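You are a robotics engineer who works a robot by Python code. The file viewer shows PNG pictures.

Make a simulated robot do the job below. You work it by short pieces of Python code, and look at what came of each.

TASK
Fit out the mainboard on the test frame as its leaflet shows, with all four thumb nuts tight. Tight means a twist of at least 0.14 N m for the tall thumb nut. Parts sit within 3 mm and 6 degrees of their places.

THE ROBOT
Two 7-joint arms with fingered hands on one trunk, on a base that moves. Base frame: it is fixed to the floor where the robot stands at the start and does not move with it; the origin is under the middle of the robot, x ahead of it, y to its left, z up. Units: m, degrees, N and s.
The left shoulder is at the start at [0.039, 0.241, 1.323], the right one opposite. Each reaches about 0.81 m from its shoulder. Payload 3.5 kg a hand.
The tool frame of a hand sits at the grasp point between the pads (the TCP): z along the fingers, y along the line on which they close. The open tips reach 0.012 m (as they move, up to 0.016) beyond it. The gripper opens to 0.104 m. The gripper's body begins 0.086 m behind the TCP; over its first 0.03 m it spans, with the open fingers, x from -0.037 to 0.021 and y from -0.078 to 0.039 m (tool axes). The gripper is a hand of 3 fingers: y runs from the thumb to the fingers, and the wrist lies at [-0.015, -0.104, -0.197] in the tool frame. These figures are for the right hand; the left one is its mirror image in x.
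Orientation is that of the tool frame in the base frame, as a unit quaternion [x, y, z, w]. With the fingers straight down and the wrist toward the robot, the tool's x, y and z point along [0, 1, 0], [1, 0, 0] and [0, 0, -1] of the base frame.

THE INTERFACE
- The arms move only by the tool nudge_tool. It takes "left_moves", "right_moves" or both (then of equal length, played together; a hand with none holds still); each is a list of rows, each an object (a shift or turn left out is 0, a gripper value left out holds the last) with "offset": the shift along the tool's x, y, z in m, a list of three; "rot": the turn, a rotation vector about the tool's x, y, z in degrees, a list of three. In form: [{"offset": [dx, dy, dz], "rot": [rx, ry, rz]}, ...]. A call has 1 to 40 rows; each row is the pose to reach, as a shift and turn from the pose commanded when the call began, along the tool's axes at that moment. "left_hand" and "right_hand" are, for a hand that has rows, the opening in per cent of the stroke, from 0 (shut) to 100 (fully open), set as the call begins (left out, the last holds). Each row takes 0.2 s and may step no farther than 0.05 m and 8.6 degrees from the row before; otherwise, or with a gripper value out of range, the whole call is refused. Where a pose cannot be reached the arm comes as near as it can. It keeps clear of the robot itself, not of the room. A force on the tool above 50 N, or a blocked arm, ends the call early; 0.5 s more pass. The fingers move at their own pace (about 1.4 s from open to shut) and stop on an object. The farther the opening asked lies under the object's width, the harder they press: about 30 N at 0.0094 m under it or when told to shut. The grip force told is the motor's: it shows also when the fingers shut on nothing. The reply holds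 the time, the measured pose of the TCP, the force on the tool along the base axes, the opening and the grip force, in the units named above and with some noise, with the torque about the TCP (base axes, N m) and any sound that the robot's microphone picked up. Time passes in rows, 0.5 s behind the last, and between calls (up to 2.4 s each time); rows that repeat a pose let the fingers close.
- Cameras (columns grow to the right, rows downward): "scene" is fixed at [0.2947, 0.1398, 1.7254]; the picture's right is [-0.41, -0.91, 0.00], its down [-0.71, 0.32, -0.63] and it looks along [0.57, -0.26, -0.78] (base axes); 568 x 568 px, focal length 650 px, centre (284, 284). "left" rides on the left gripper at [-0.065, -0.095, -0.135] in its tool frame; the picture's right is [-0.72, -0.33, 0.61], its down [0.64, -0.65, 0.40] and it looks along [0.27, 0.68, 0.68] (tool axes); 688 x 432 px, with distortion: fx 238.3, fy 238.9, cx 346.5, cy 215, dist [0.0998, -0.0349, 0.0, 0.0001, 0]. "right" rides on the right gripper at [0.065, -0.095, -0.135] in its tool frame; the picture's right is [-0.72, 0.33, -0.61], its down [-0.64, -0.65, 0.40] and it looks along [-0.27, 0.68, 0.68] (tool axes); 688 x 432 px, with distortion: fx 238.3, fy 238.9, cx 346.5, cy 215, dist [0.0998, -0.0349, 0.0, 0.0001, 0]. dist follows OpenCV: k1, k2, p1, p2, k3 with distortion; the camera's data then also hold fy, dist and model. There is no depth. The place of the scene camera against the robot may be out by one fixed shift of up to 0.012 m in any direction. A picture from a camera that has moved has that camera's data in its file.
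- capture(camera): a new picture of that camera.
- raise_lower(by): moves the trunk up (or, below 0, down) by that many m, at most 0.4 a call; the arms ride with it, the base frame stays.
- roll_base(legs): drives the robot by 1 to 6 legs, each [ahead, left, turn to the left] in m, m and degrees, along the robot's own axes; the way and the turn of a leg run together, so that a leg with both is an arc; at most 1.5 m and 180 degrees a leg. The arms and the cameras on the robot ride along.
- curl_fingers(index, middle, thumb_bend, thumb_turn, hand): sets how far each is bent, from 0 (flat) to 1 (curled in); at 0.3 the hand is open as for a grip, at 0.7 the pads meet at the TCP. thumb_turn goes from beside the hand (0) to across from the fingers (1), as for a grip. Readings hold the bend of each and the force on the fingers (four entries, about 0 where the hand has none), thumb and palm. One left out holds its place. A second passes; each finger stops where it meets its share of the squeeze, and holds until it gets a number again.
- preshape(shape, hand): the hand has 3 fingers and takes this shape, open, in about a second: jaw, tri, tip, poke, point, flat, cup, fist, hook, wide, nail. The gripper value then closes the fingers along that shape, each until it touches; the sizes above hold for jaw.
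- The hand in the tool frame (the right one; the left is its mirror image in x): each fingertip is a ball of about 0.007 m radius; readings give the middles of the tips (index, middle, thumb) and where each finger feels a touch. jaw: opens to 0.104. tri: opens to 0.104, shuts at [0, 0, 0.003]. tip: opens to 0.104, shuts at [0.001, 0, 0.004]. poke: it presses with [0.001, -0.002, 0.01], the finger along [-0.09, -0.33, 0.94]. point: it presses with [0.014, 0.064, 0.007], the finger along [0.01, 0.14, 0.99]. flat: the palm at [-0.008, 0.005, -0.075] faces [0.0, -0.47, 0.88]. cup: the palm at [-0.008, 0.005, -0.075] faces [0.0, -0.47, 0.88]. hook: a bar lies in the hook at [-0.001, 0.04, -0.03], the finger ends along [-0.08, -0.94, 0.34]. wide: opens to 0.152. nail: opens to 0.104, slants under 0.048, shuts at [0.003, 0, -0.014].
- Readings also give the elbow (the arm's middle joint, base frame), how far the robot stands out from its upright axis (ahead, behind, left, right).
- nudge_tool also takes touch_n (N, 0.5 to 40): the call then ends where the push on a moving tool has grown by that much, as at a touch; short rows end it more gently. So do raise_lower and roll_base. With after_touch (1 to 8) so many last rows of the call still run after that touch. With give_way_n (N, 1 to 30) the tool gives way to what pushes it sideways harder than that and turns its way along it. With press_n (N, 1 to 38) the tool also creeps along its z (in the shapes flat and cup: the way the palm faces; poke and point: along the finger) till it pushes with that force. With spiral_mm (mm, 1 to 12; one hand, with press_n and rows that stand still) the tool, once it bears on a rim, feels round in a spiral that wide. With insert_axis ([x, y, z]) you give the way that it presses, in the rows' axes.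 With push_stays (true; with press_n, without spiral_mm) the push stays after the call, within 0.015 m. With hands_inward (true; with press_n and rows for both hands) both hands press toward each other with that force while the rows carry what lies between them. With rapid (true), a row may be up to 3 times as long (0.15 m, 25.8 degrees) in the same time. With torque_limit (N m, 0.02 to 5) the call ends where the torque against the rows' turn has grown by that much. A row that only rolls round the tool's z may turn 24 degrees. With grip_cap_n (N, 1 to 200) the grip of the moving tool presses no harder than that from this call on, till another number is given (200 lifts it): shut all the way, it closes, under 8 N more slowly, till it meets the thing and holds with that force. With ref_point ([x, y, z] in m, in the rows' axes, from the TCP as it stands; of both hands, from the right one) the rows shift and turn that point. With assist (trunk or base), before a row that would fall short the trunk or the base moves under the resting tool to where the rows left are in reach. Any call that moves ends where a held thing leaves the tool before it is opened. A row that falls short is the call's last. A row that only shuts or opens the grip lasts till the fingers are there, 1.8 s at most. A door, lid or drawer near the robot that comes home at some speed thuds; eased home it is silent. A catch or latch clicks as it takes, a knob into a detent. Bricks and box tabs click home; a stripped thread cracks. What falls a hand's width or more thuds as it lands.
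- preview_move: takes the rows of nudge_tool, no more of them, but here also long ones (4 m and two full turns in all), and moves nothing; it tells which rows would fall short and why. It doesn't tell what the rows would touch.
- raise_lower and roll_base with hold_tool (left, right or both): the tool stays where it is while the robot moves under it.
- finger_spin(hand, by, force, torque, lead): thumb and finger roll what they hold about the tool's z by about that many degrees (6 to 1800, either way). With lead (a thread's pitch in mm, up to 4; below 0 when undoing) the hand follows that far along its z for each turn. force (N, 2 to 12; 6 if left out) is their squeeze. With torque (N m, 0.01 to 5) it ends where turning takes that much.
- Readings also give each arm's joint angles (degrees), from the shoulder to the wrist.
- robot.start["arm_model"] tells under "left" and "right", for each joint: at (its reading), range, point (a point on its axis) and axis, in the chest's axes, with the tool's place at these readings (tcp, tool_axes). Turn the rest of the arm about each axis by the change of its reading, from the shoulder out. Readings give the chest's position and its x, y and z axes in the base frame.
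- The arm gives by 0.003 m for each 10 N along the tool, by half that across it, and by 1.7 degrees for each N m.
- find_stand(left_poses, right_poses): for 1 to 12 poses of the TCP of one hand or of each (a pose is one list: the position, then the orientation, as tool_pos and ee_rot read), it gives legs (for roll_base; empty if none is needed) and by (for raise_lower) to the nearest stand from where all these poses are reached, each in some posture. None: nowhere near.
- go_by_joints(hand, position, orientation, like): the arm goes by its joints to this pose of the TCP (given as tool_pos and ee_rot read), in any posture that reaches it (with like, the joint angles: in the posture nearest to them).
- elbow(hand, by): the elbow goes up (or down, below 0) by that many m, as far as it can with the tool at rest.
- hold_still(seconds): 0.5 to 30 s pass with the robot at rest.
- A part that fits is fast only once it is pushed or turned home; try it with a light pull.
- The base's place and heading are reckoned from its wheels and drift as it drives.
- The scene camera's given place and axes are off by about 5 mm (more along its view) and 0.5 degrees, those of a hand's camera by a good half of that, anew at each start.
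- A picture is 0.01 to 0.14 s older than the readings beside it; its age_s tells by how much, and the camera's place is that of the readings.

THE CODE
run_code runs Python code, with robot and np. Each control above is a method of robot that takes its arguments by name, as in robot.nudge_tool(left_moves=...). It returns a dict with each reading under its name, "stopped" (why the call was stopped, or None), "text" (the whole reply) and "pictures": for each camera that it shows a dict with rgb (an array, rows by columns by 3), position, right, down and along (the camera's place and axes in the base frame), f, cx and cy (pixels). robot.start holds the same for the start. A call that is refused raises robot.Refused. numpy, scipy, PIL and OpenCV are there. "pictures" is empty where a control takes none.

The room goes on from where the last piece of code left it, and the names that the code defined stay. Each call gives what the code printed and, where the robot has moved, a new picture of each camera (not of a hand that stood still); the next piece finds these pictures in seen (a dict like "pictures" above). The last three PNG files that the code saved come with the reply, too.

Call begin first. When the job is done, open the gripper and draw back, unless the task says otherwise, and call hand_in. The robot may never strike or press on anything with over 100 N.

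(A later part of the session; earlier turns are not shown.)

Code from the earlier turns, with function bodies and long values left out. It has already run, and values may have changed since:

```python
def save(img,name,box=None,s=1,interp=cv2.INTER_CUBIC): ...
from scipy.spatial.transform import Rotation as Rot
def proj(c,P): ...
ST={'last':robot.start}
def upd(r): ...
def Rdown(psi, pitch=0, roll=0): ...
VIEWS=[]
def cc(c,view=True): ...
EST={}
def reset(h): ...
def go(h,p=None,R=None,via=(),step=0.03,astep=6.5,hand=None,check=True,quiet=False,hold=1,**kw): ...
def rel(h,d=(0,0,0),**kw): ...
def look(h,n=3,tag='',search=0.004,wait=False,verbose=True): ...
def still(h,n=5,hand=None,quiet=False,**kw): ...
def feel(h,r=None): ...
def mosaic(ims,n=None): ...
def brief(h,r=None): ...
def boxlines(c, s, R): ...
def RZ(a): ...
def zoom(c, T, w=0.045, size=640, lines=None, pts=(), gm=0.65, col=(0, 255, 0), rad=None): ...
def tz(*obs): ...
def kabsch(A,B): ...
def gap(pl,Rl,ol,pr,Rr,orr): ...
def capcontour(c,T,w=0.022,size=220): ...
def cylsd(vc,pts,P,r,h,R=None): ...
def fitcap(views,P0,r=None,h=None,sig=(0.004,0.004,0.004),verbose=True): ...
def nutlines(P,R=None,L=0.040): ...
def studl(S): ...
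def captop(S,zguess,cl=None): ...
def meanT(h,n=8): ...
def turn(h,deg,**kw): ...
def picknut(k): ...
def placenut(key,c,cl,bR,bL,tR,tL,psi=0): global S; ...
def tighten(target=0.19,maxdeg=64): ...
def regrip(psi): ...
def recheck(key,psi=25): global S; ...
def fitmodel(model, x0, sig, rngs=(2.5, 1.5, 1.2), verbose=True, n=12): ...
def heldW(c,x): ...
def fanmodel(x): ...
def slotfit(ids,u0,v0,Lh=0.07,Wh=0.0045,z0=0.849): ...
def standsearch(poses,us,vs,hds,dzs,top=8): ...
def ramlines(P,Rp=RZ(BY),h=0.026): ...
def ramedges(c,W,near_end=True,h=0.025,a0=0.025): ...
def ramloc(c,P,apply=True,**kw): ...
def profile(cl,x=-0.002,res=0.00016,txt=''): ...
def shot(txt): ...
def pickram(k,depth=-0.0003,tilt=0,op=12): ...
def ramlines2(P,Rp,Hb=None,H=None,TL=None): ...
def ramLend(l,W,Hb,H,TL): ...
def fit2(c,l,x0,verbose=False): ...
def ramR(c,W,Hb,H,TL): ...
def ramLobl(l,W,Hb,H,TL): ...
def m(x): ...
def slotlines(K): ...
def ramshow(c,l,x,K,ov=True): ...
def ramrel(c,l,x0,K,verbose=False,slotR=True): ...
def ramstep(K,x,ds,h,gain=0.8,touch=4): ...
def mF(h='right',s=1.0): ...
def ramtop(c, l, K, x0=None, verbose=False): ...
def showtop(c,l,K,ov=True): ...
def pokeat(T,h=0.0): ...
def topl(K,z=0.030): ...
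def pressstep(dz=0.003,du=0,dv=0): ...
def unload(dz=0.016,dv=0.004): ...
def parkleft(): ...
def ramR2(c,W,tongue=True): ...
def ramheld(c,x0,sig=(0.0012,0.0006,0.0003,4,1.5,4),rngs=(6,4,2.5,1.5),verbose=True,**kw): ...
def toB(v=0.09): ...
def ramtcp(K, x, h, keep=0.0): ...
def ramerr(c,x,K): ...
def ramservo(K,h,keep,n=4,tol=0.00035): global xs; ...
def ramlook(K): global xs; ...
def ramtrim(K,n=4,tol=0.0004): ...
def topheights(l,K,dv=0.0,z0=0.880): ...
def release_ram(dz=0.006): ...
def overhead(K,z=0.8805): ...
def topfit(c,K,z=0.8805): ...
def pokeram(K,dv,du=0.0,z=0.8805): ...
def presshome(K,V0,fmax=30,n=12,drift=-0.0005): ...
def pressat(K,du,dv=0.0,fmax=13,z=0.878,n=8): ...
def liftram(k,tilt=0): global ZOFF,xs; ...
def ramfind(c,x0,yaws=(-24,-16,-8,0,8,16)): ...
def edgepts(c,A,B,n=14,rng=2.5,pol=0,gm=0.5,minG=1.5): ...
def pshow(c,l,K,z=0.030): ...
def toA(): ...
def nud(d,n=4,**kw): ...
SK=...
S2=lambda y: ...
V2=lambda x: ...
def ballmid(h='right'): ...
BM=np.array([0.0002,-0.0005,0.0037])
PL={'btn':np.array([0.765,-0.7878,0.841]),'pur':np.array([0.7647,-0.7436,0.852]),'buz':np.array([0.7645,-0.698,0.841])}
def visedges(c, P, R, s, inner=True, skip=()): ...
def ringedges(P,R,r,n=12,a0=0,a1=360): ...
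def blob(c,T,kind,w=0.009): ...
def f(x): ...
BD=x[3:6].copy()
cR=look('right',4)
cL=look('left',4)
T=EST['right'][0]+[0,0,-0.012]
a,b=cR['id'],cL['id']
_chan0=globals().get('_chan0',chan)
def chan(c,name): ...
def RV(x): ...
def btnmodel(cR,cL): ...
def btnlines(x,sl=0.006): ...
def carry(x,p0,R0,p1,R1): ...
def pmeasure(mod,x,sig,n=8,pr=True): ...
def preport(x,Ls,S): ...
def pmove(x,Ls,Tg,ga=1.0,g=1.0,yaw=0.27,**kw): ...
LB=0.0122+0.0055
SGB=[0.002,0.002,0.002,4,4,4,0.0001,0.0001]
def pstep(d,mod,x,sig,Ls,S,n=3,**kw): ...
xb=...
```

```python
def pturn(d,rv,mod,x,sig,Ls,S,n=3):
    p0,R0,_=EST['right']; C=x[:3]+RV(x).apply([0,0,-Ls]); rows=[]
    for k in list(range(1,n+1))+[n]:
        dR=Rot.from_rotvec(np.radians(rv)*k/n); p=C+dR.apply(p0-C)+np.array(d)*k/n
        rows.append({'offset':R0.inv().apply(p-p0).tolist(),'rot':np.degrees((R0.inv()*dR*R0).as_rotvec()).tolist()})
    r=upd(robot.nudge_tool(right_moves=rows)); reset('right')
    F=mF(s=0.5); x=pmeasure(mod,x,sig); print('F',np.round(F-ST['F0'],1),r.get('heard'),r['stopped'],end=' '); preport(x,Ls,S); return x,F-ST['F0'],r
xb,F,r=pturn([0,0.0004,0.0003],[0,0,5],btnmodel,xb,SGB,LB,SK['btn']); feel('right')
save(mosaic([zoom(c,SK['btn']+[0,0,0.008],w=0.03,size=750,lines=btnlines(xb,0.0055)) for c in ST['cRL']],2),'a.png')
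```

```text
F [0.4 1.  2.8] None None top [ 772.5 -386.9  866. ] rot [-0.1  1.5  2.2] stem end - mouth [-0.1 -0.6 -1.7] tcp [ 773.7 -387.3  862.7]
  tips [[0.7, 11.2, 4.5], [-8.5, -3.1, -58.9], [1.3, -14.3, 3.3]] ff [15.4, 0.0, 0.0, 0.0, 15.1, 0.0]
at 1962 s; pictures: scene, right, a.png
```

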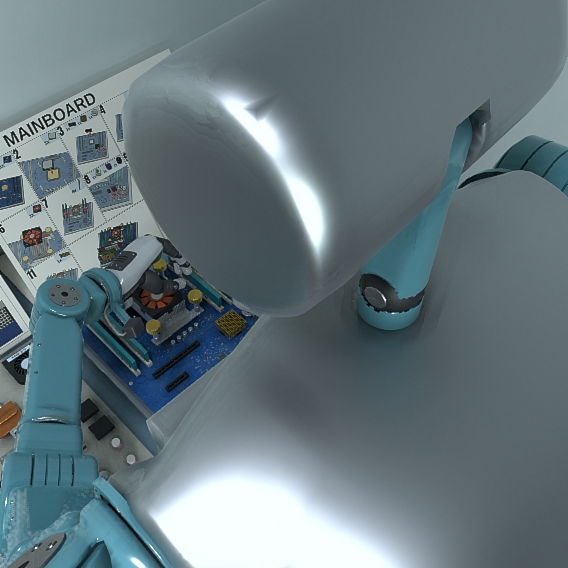

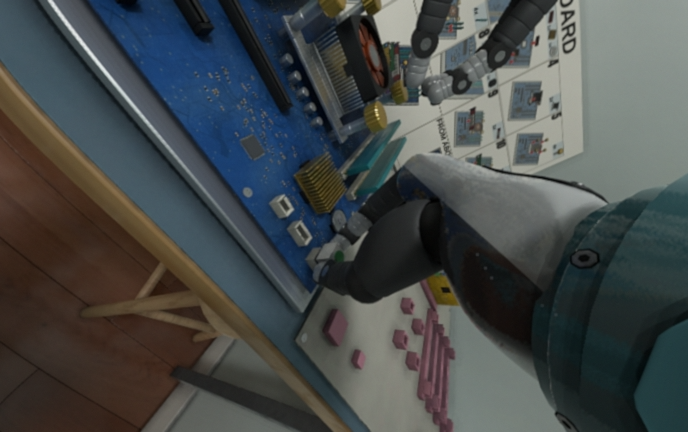

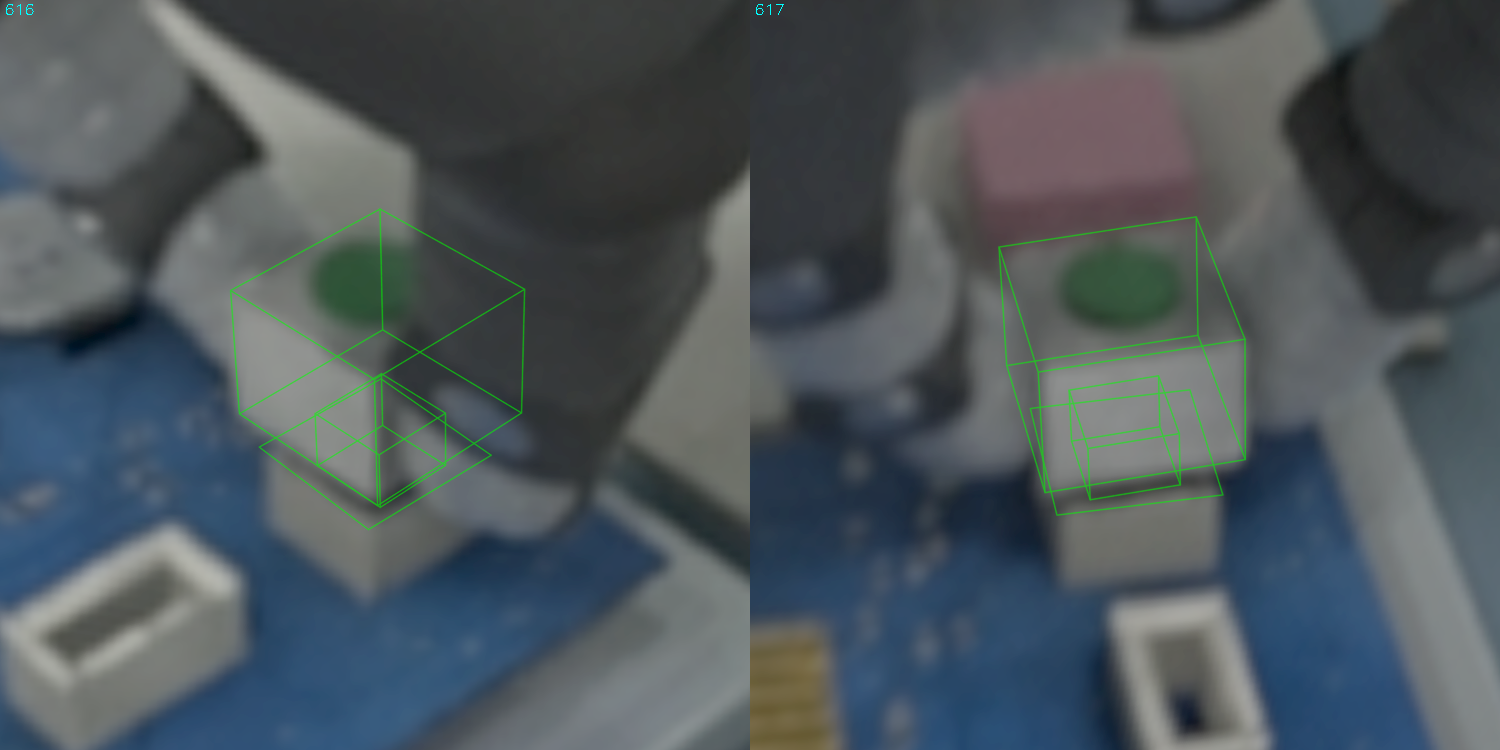

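```python
for k in range(6):
    xb,F,r=pstep([0,np.clip(0.0003*F[1],-0.0005,0.0005),-0.0018],btnmodel,xb,SGB,LB,SK['btn'])
    if F[2]>9 or r.get('heard'): break
feel('right')
save(mosaic([zoom(c,SK['btn']+[0,0,0.008],w=0.03,size=750,lines=btnlines(xb,0.0055)) for c in ST['cRL']],2),'a.png')
```

```text
F [1.3 1.2 4.4] None None top [ 772.3 -386.9  866.1] rot [0.5 0.7 3.1] stem end - mouth [-0.1 -0.4 -1.6] tcp [ 773.5 -387.2  862.3]
F [0.2 0.8 7.5] None None top [ 772.5 -386.4  865.6] rot [-1.5  1.   4.4] stem end - mouth [ 0.  -0.5 -2.1] tcp [ 773.7 -386.6  861.2]
F [0.4 1.1 9.4] None None top [ 772.5 -386.8  865.3] rot [-0.2  1.4  4.4] stem end - mouth [-0.1 -0.4 -2.4] tcp [ 773.7 -386.6  860.8]
  tips [[0.7, 11.2, 4.5], [-8.5, -3.1, -58.9], [0.3, -14.1, 3.2]] ff [16.5, 0.0, 0.1, 0.0, 16.4, 0.0]
at 1966 s; pictures: scene, a.png
```

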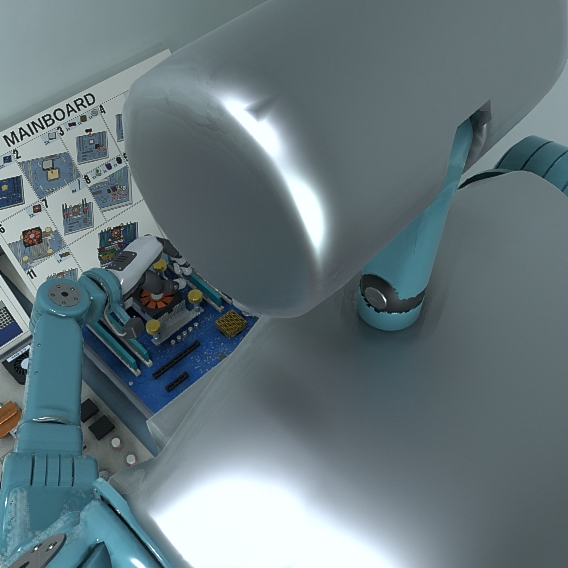

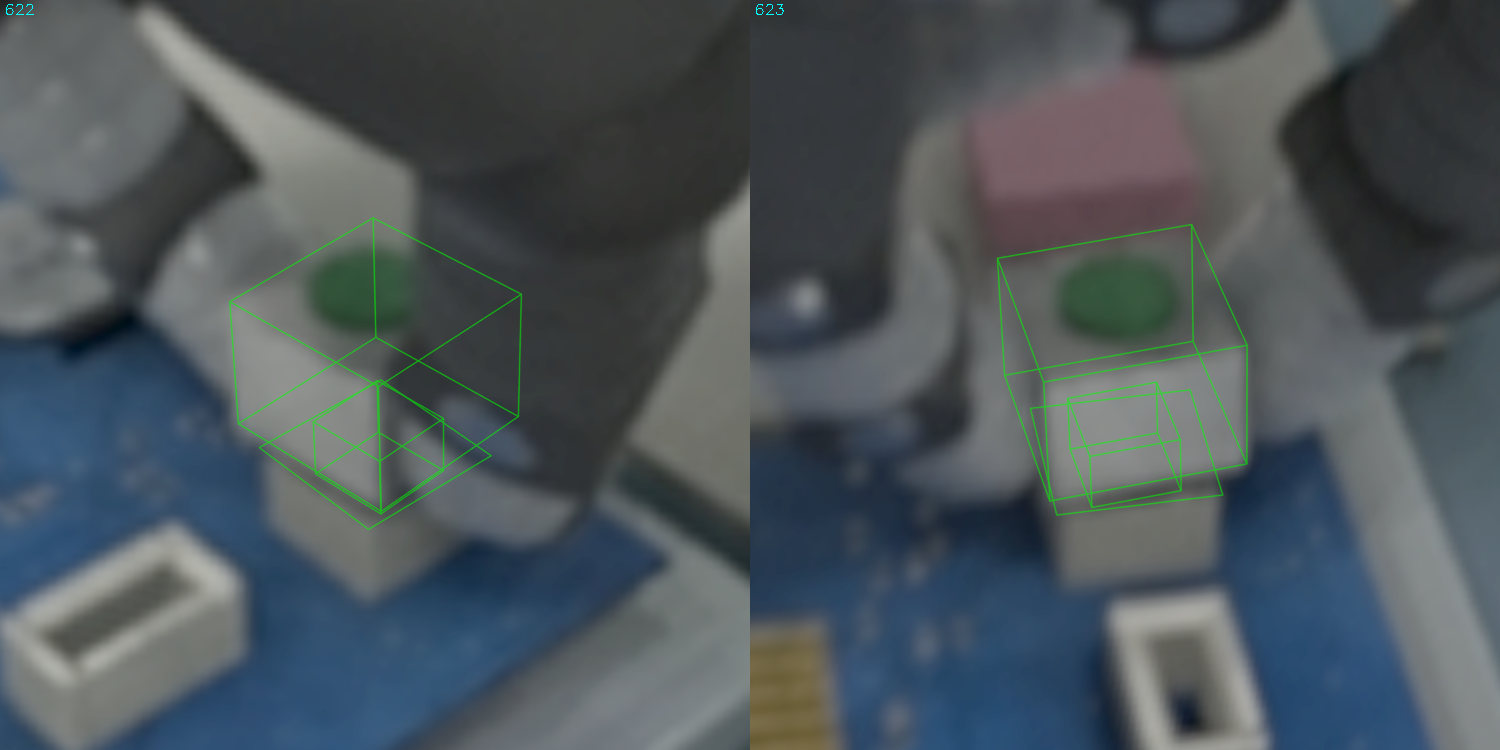

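```python
xb,F,r=pturn([0,0.0002,0.0],[0,0,-3.5],btnmodel,xb,SGB,LB,SK['btn']); feel('right')
if not r.get('heard'):
  for k in range(3):
    if F[2]>11: break
    xb,F,r=pstep([0,np.clip(0.0003*F[1],-0.0005,0.0005),-0.0015],btnmodel,xb,SGB,LB,SK['btn'])
    if r.get('heard'): break
feel('right')
save(mosaic([zoom(c,SK['btn']+[0,0,0.008],w=0.03,size=750,lines=btnlines(xb,0.0055)) for c in ST['cRL']],2),'a.png')
```

```text
F [2.1 0.6 6. ] snap None top [ 772.7 -386.9  862.7] rot [0.7 3.  1. ] stem end - mouth [-0.5 -0.3 -5. ] tcp [ 773.5 -387.   858.7]
  tips [[0.7, 11.2, 4.5], [-8.5, -3.1, -58.9], [0.3, -14.1, 3.2]] ff [16.7, 0.2, 0.0, 0.0, 15.3, 0.1]
  tips [[0.7, 11.2, 4.5], [-8.5, -3.1, -58.9], [0.3, -14.1, 3.2]] ff [16.7, 0.2, 0.0, 0.0, 15.3, 0.1]
at 1968 s; pictures: scene, right, a.png
```

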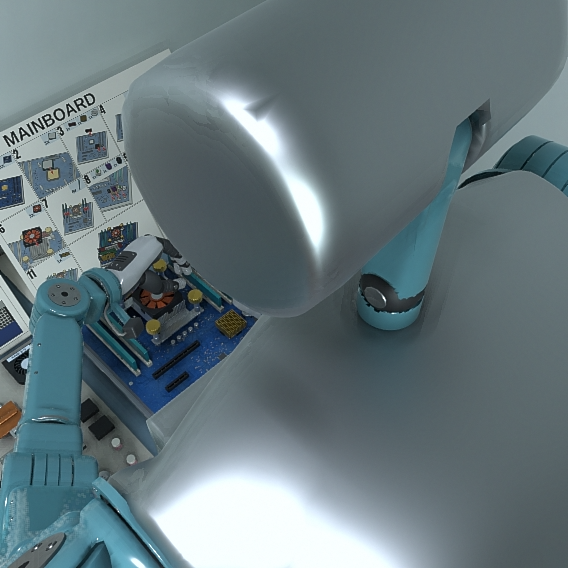

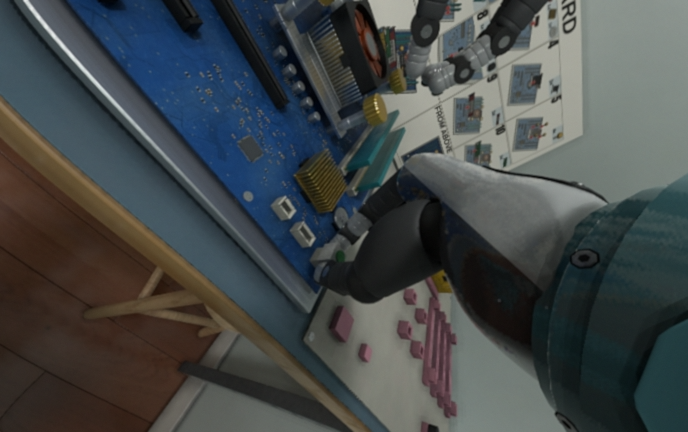

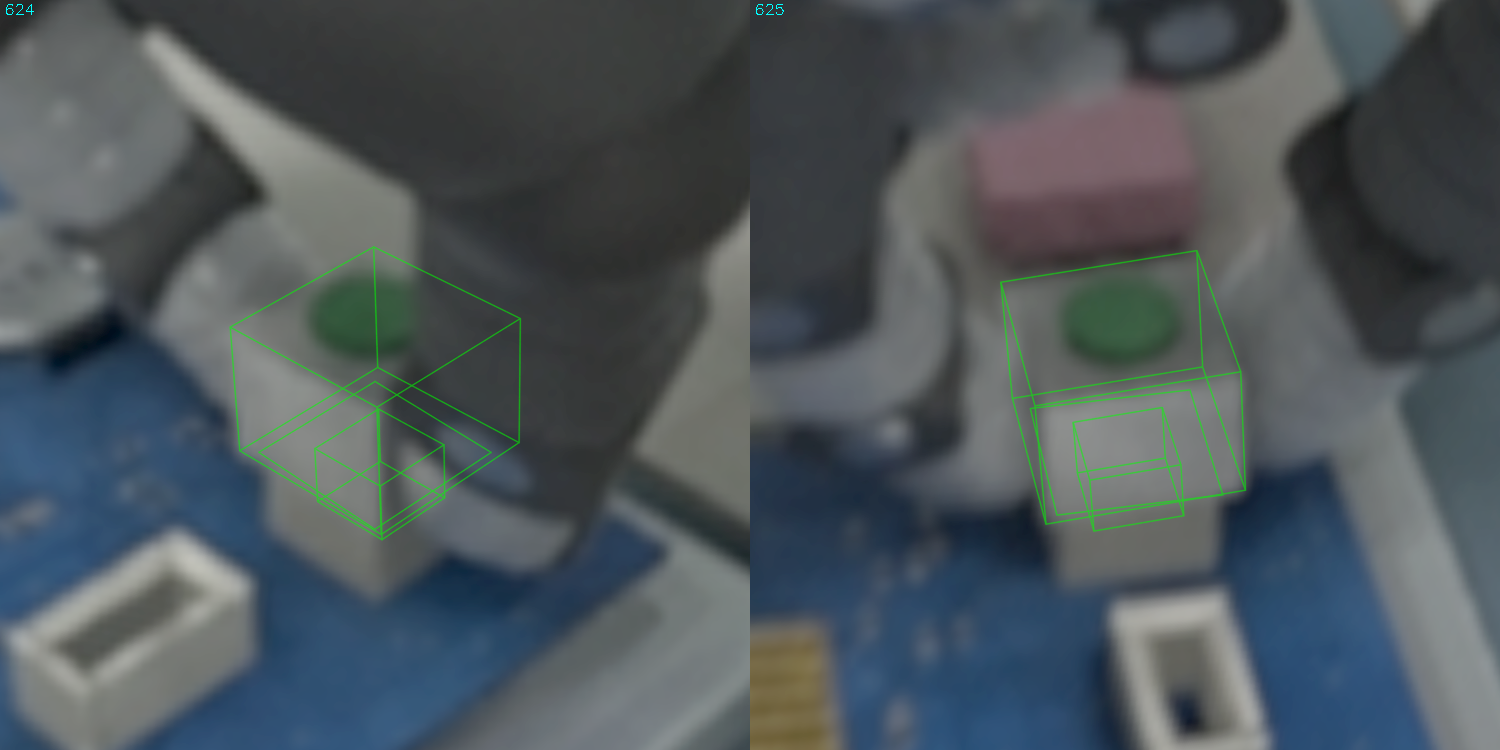

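```python
for k in range(5):
    xb,F,r=pstep([np.clip(0.0002*F[0],-0.0004,0.0004),0,0.0016],btnmodel,xb,SGB,LB,SK['btn'])
    if F[2]<-1.2: break
```

```text
F [2.1 1.4 3.4] None None top [ 772.6 -387.2  862.2] rot [1.9 3.7 0.2] stem end - mouth [-0.8 -0.2 -5.5] tcp [ 773.4 -387.2  859.1]
F [ 1.   0.1 -1.8] None None top [ 772.6 -387.   862.4] rot [1.  2.7 0.6] stem end - mouth [-0.4 -0.2 -5.3] tcp [ 773.7 -387.2  859.6]
at 1971 s; pictures: scene
```

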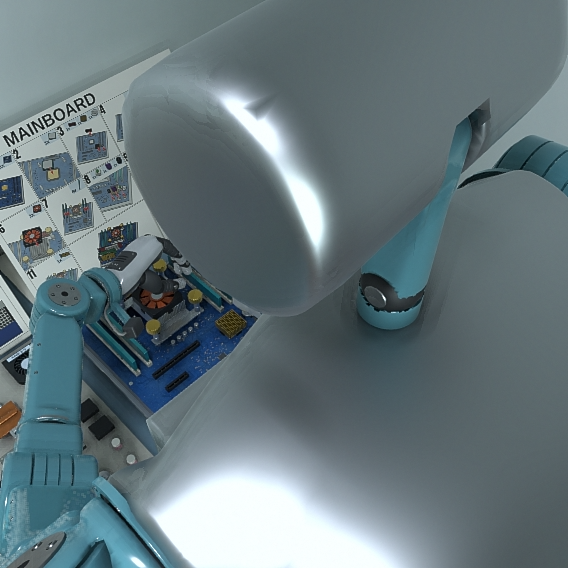

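```python
r=rel('right',(0,0,-0.0008),quiet=True)
r=still('right',6,hand=26); r=rel('right',(0,0,0.028),step=0.005,touch_n=4)
cR=look('right',4,verbose=False); cL=look('left',4,verbose=False)
xb=fitmodel(btnmodel(cR,cL),xb,SGB,n=8); preport(xb,LB,SK['btn'])
save(mosaic([zoom(c,SK['btn']+[0,0,0.008],w=0.03,size=750,lines=None) for c in (cR,cL)],2),'a.png')
```

```text
r p=[ 774.3 -387.6  858.2] psi=2.4 z=[ 0.012 -0.341] F=[-0.2 -0.7 -0.8] T=[-0.01 -0.03  0.03] op=25.7 gf=0.1 elb=[ 0.43 -0.49  1.03] q=[-5, 14, -28, 115, -25, -75, 24] meanF=[ 0.2  0.2 -0.1]
  tips [[-0.5, 20.8, 4.0], [-9.6, -4.2, -47.3], [1.5, -21.6, 2.9]] ff [0.0, 0.0, 0.0, 0.1, 0.0, 0.0]
r p=[ 774.  -386.8  887.2] psi=2.3 z=[ 0.013 -0.34 ] F=[ 0.8  0.2 -0.7] T=[-0.02 -0.05  0.03] op=25.7 gf=0.0 elb=[ 0.43 -0.48  1.03] q=[-4, 14, -29, 120, -24, -81, 22]
edges (n,med,mad): [(7, -0.08, 0.25), 0, (8, -0.02, 0.12), (8, -0.33, 0.25), (8, 0.12, 0.19), 0, (8, 0.44, 0.44), (8, -0.04, 0.19), (8, -0.22, 0.0), (8, -0.09, 0.0), (8, 0.16, 0.0), (8, 0.18, 0.0), (8, -0.07, 0.06), (8, -0.44, 0.12), (8, -0.25, 0.06), (8, 0.35, 0.62), (4, -0.98, 0.0), (7, -0.59, 0.12), (8, 0.05, 0.06), (8, 0.02, 0.06)]
top [ 772.7 -387.3  862.1] rot [3.8 2.  2.2] stem end - mouth [-0.1  0.2 -5.6] tcp [ 774.6 -387.1  887.1]
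at 1975 s; pictures: scene, right, a.png
```

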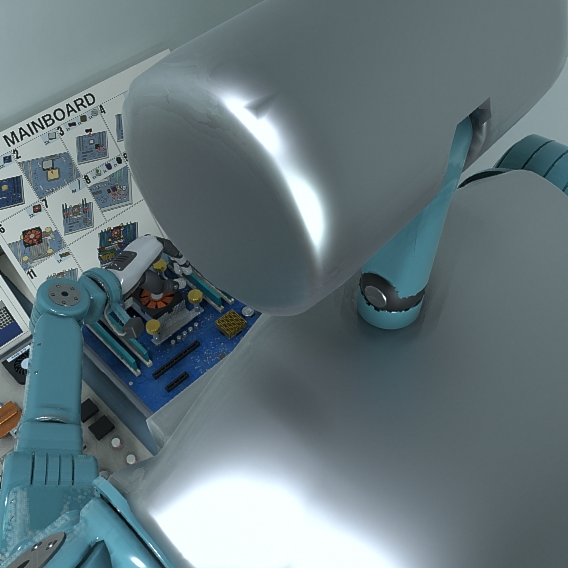

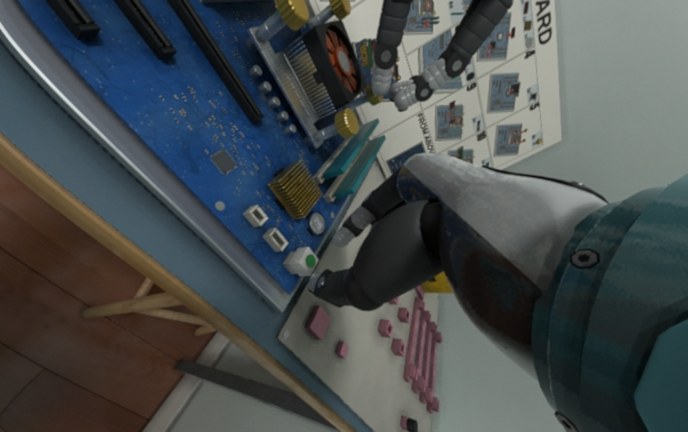

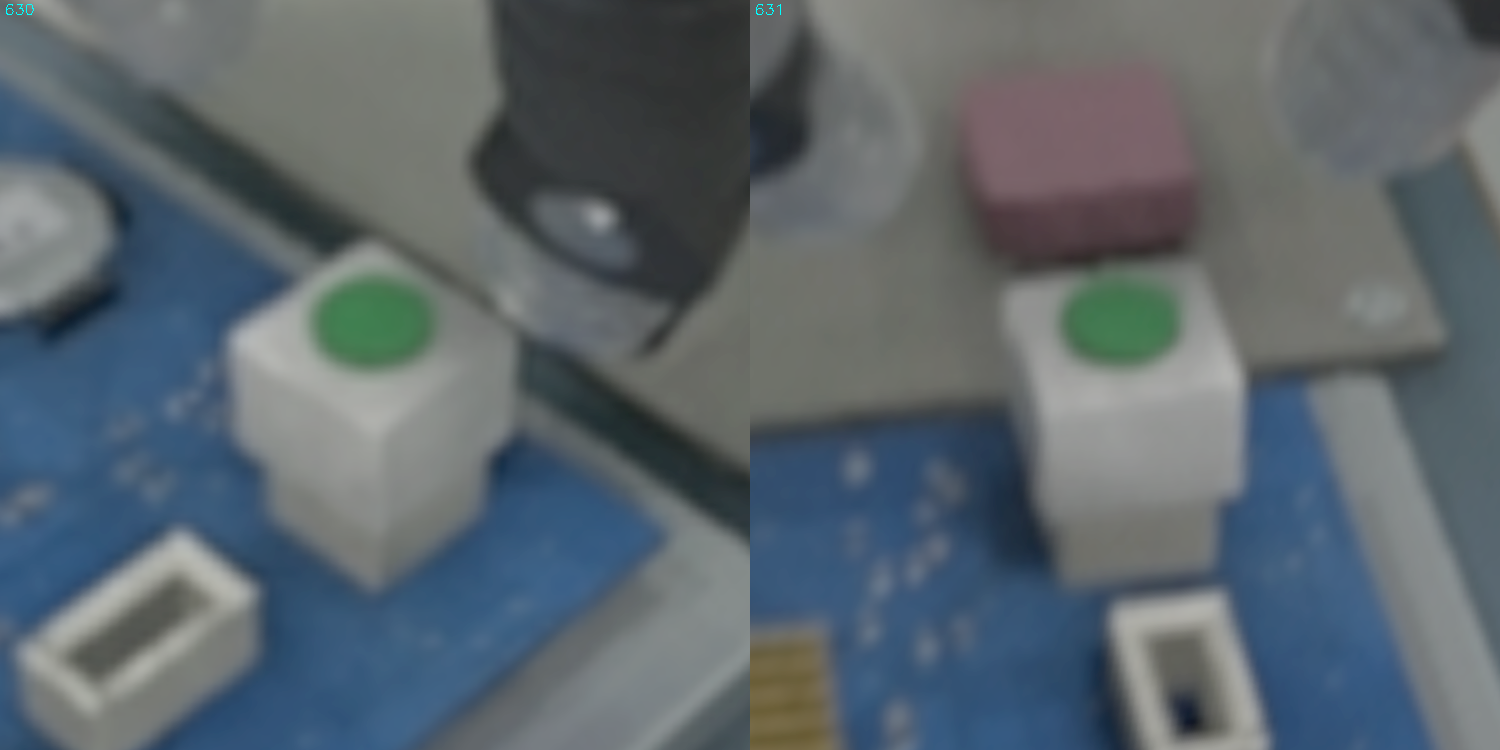

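```python
RB=Rdown(0.27,0,-10)
r=go('right',[0.772,-0.45,0.905],RB,step=0.02,quiet=True,hand=20); c=look('right',3,verbose=False)
G=PL['pur']+[0,0,-0.011]
r=go('right',G-RB.apply(BM)+[0,0,0.03],RB,via=[([0.767,-0.70,0.90],RB)],step=0.025,quiet=True); c1=look('right',4,verbose=False)
def purtray(c):
    def m(x):
        P=x[:3]; R=RZ(0.27); E=[]
        for nm,A,B in visedges(c,P,R,(0.006,0.017,0.0235),inner=False):
            if nm.startswith('z1'): continue
            E.append((c,A,B,('purple',(P+[0,0,-0.012]-(A+B)/2)/0.01)))
        return E
    return m
xp=fitmodel(purtray(c1),PL['pur'],[0.002,0.002,0.0005]); print(np.round(xp*1e3,1))
print(blob(c1,BD,'dot',0.004)-proj(cc(c1),BD[None])[0])
save(mosaic([zoom(c,PL['pur']-[0,0,0.01],w=0.03,size=600,lines=boxlines(P,(0.006,0.017,0.0235),RZ(0.27))) for c,P in ((c1,xp),(VIEWS[452],PL['pur']),(VIEWS[597],PL['pur']))],3),'a.png')
```

```text
edges (n,med,mad): [(12, 0.03, 0.19), (5, 0.13, 0.25), (4, 0.39, 0.01), (7, -0.92, 0.01)]
[ 765.8 -742.1  852.2]
[ 0.1302 -1.2595]
at 1980 s; pictures: scene, right, a.png
```

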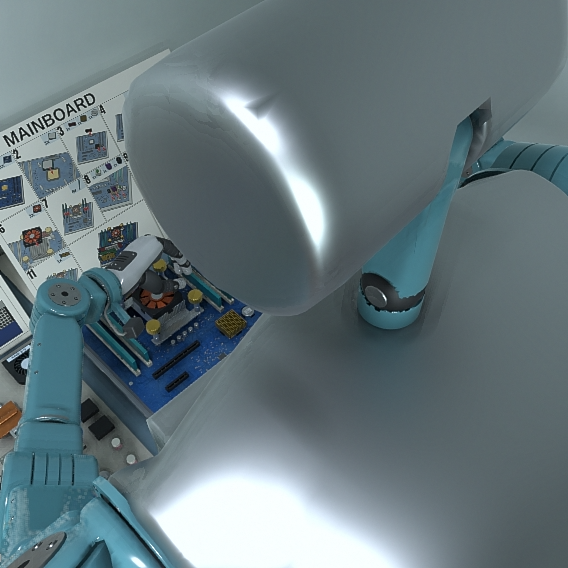

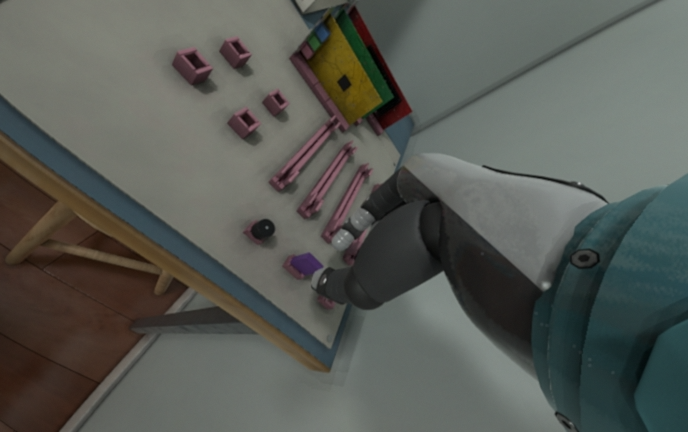

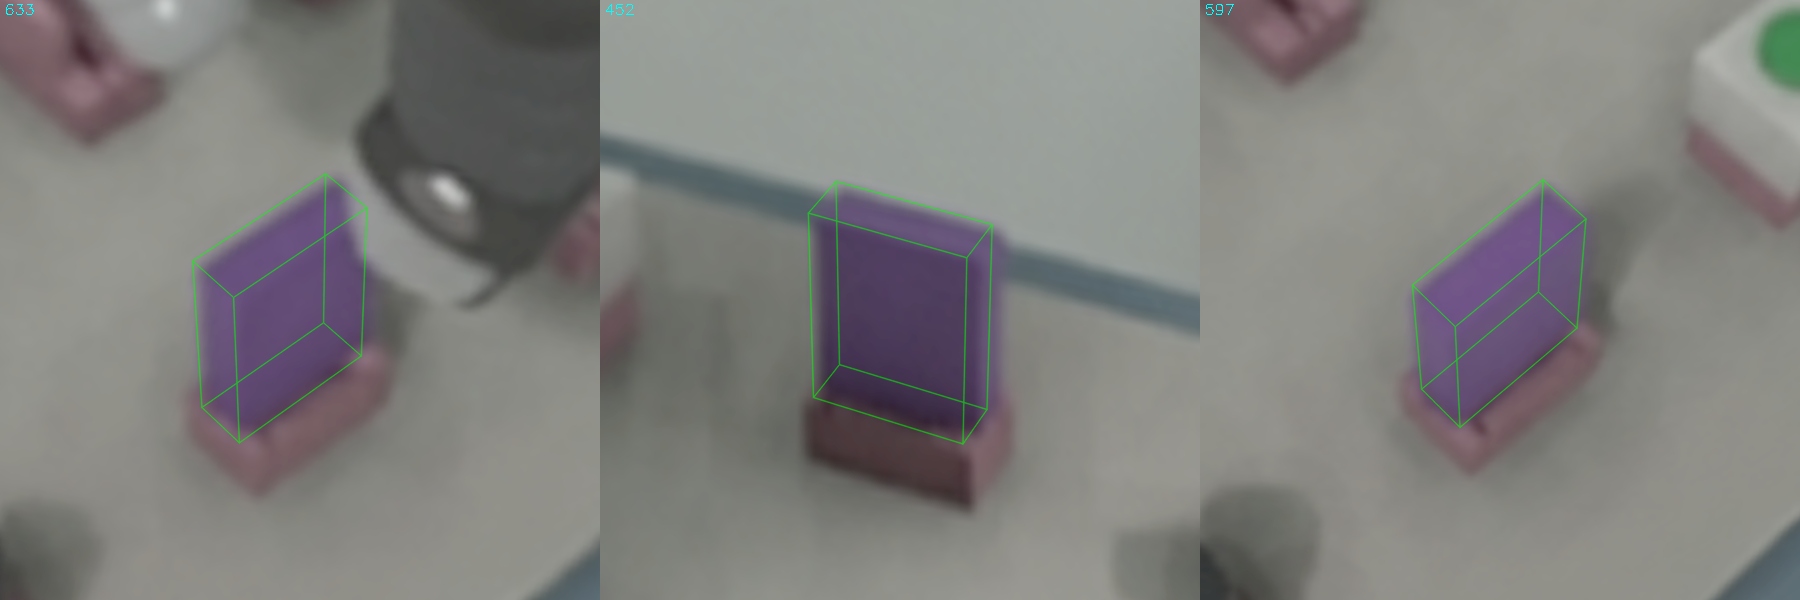

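```python
G=np.array([0.7652,-0.7428,0.8415])
r=go('right',G-RB.apply(BM),RB,step=0.005,quiet=True,touch_n=4); c2=look('right',4,verbose=False); print(brief('right')); feel('right')
xp=fitmodel(purtray(c2),np.r_[G[:2],0.8515],[0.002,0.002,0.0005]); print(np.round(xp*1e3,1),'ballmid',np.round((EST['right'][0]+EST['right'][1].apply(ballmid()))*1e3,1))
print(blob(c2,BD,'dot',0.004)-proj(cc(c2),BD[None])[0])
save(mosaic([zoom(c2,PL['pur']-[0,0,0.01],w=0.03,size=600,lines=l) for l in (boxlines(xp,(0.006,0.017,0.022),RZ(0.27)),None)],2),'a.png')
```

```text
r p=[ 764.  -741.9  846.2] psi=0.2 z=[-0.004 -0.175] F=[-0.4 -0.8 -0.5] T=[0.   0.03 0.04] op=22.5 gf=0.0 elb=[ 0.4  -0.66  1.14] q=[-19, 51, 8, 86, 48, -35, -8]
  tips [[-0.1, 18.2, 4.0], [-9.6, -4.2, -47.3], [-0.2, -18.8, 2.8]] ff [0.1, 0.1, 0.1, 0.0, 0.1, 0.0]
edges (n,med,mad): [(12, -0.1, 0.06), (7, 0.25, 0.25), (9, 0.89, 0.25), (9, -0.12, 0.25)]
[ 766.1 -742.8  851.8] ballmid [ 764.8 -742.9  842.3]
[ 1.5301 -1.4402]
at 1981 s; pictures: scene, right, a.png
```

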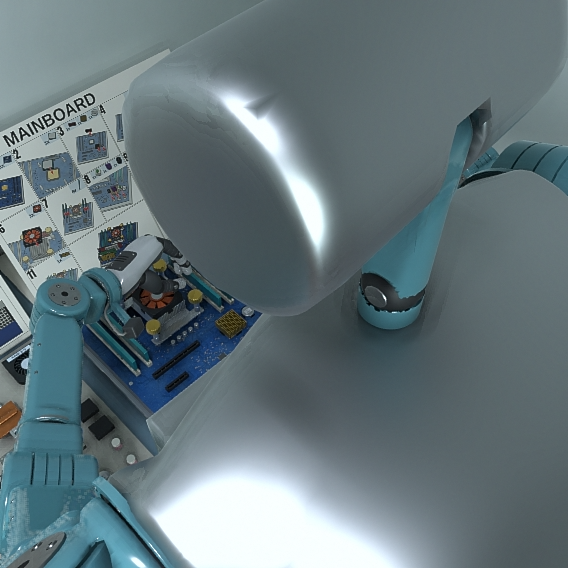

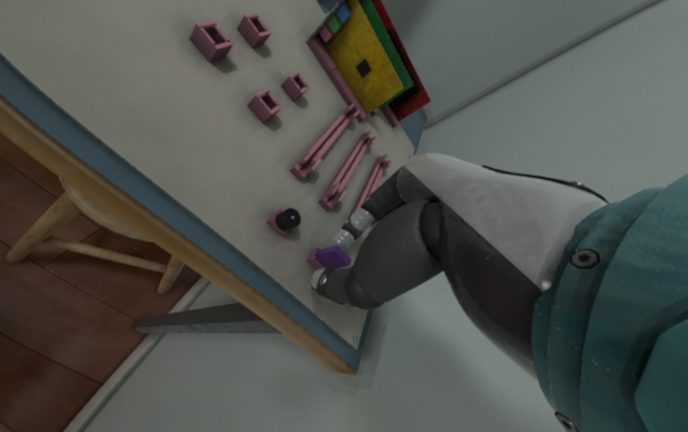

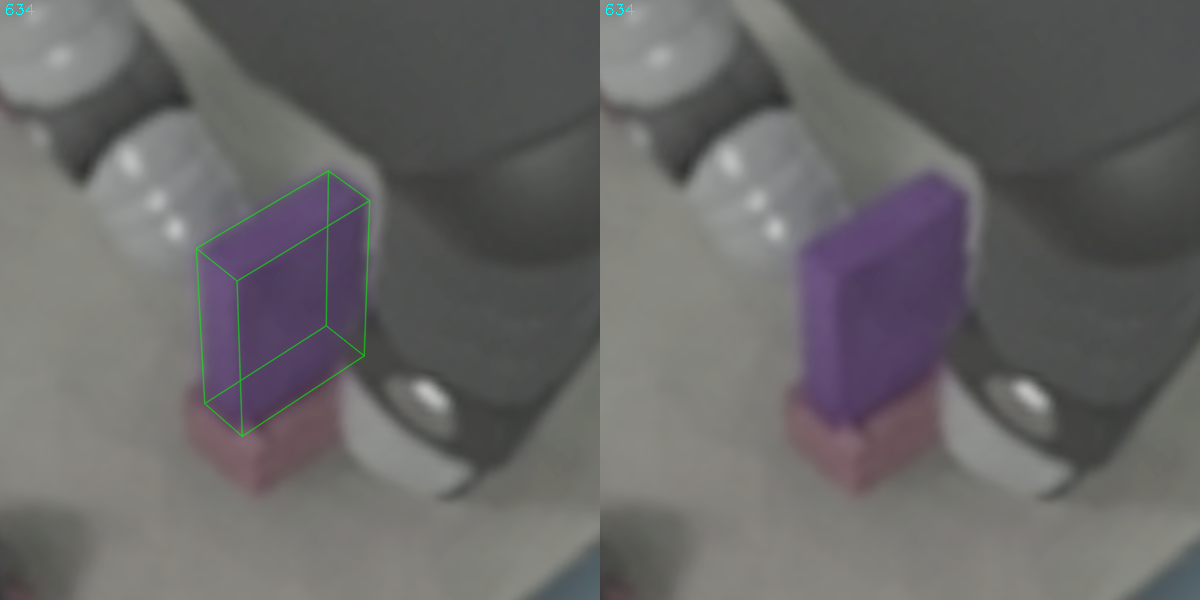

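```python
r=rel('right',(0.0012,-0.001,-0.0005),quiet=True)
r=still('right',9,hand=0,grip_cap_n=15); F=mF(s=0.5); print(np.round(F,1)); cg=look('right',4,verbose=False)
r=rel('right',(0,0,0.012),step=0.002,touch_n=8); feel('right'); ch=look('right',4,verbose=False)
save(mosaic([zoom(c,xp+[0,0,dz-0.01],w=0.03,size=600,lines=boxlines(xp+[0,0,dz],(0.006,0.017,0.022),RZ(0.27))) for c,dz in ((cg,0),(ch,0.012))],2),'a.png')
```

```text
r p=[ 764.5 -741.3  845.2] psi=0.3 z=[-0.004 -0.175] F=[ 1.4  0.6 -0.1] T=[-0.01 -0.03  0.  ] op=2.7 gf=14.5 elb=[ 0.41 -0.66  1.14] q=[-18, 51, 8, 86, 49, -34, -8] {'right_touch': [[0.0005, 0.0035, 0.0043], None, [-0.0004, -0.0029, 0.0017]]} meanF=[0.8 0.1 0. ]
  tips [[1.4, 6.4, 4.1], [-8.0, -2.7, -59.5], [-0.6, -8.1, 1.7]] ff [14.5, 0.1, 0.1, 0.0, 13.0, 0.0]
[ 1.7 -0.3 -0. ]
r p=[ 763.9 -741.6  856.8] psi=0.2 z=[-0.005 -0.176] F=[ 0.9  0.  -0.9] T=[0.02 0.02 0.01] op=2.6 gf=14.7 elb=[ 0.4  -0.67  1.15] q=[-20, 52, 9, 88, 48, -36, -7] {'right_touch': [[0.0011, 0.0026, 0.0041], None, [0.0004, -0.0037, 0.0018]]}
  tips [[1.4, 6.4, 4.1], [-8.0, -2.7, -59.5], [-0.6, -8.1, 1.7]] ff [13.8, 0.1, 0.0, 0.0, 13.8, 0.0]
at 1987 s; pictures: scene, right, a.png
```

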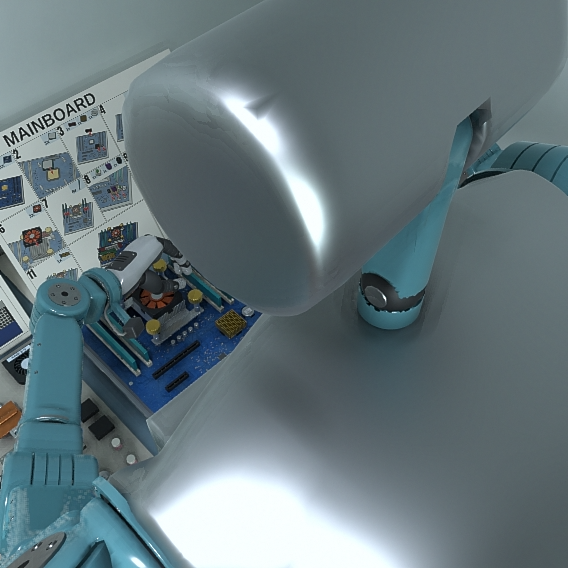

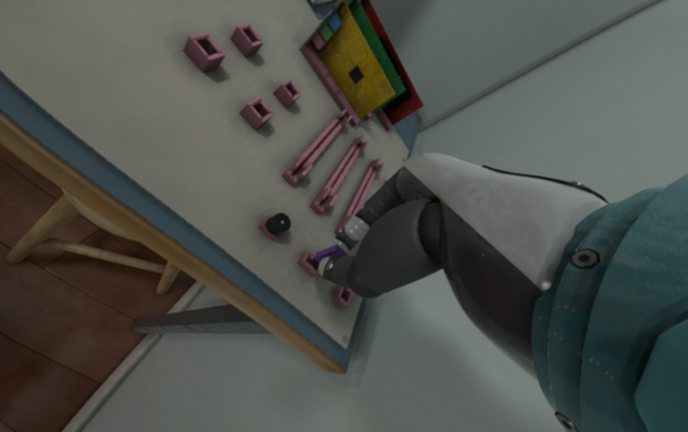

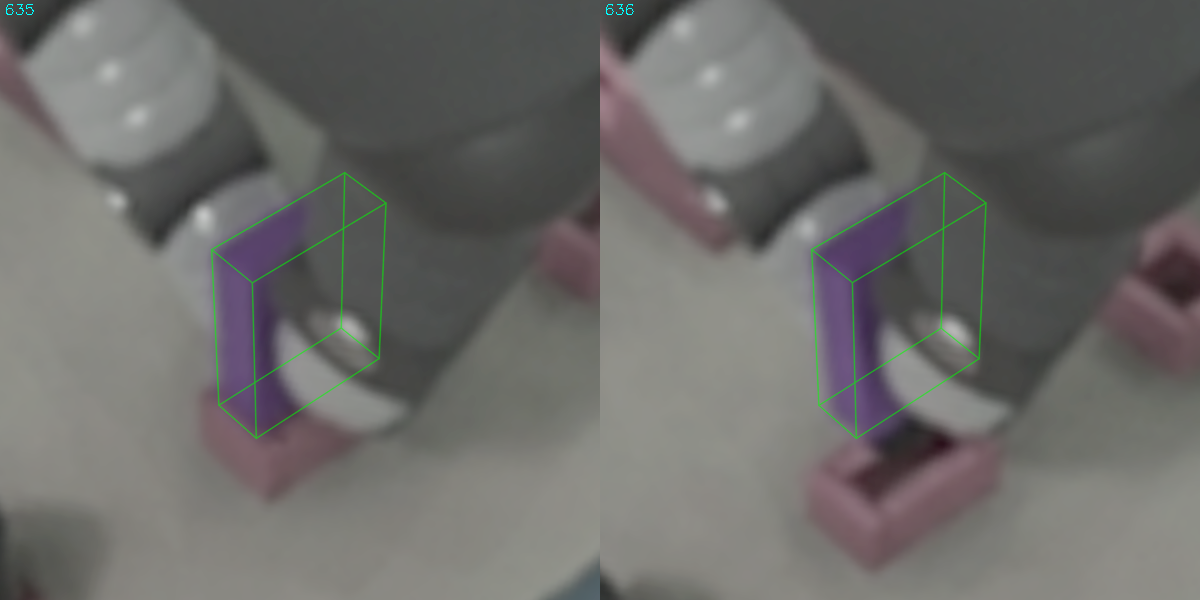

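```python
x0=np.r_[xp+[0,0,0.012],0,0,0.27,0.022,0.017,0.006]; ST['pp']=(EST['right'][0].copy(),EST['right'][1])
r=rel('right',(0,0.005,0.035),step=0.01,quiet=True)
r=go('right',[0.772,-0.42,0.905],RB,step=0.02,quiet=True); c=look('right',3,verbose=False)
print(gap(EST['left'][0],EST['left'][1],0.006,np.array([0.772,-0.359,0.88]),RB,0.01))
r=go('right',[0.772,-0.359,0.882],RB,via=[([0.772,-0.359,0.905],RB)],step=0.012,quiet=True,touch_n=5); cR=look('right',4); cL=look('left',4); feel('right')
x0=carry(x0,*ST['pp'],*EST['right'][:2]); ST['pp']=(EST['right'][0].copy(),EST['right'][1])
def purlines(x,sl=0.0055): return boxlines(x[:3],(x[8],x[7],x[6]),RV(x))+boxlines(x[:3]+RV(x).apply([0,0,-x[6]]),(0.0035,0.0115,sl),RV(x))+boxlines(SK['pur'],(0.0095,0.0175,0.007),RZ(0.27))[:1]
T=SK['pur']+[0,0,0.018]
save(mosaic([zoom(c,T,w=0.03,size=750,lines=purlines(x0)) for c in (cR,cL)],2),'a.png')
save(mosaic([zoom(c,T,w=0.03,size=750) for c in (cR,cL)],2),'b.png')
```

```text
0.06745720349105783
locate 638 r [44, 30] inl 72 med 0.11 dTCP mm [ 0.41  0.52 -0.36] drot [ 0.    0.11 -0.08]
  vis p [ 772.39 -359.29  882.17] est err [-0.37  0.27 -0.09] psi 0.10 [ 0.003 -0.18 ]
locate 639 l [26, 4] inl 26 med 0.13 dTCP mm [-0.4   0.51 -0.68] drot [ 0.14  0.17 -0.03]
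  vis p [ 892.58 -315.28  932.15] est err [ 0.06 -0.08 -0.09] psi -58.16 [-0.1126 -0.5699]
  tips [[0.4, 5.8, 4.2], [-8.0, -2.7, -59.5], [-0.3, -9.2, 2.9]] ff [13.3, 0.0, 0.0, 0.1, 13.4, 0.0]
at 1996 s; pictures: scene, right, a.png, b.png
```

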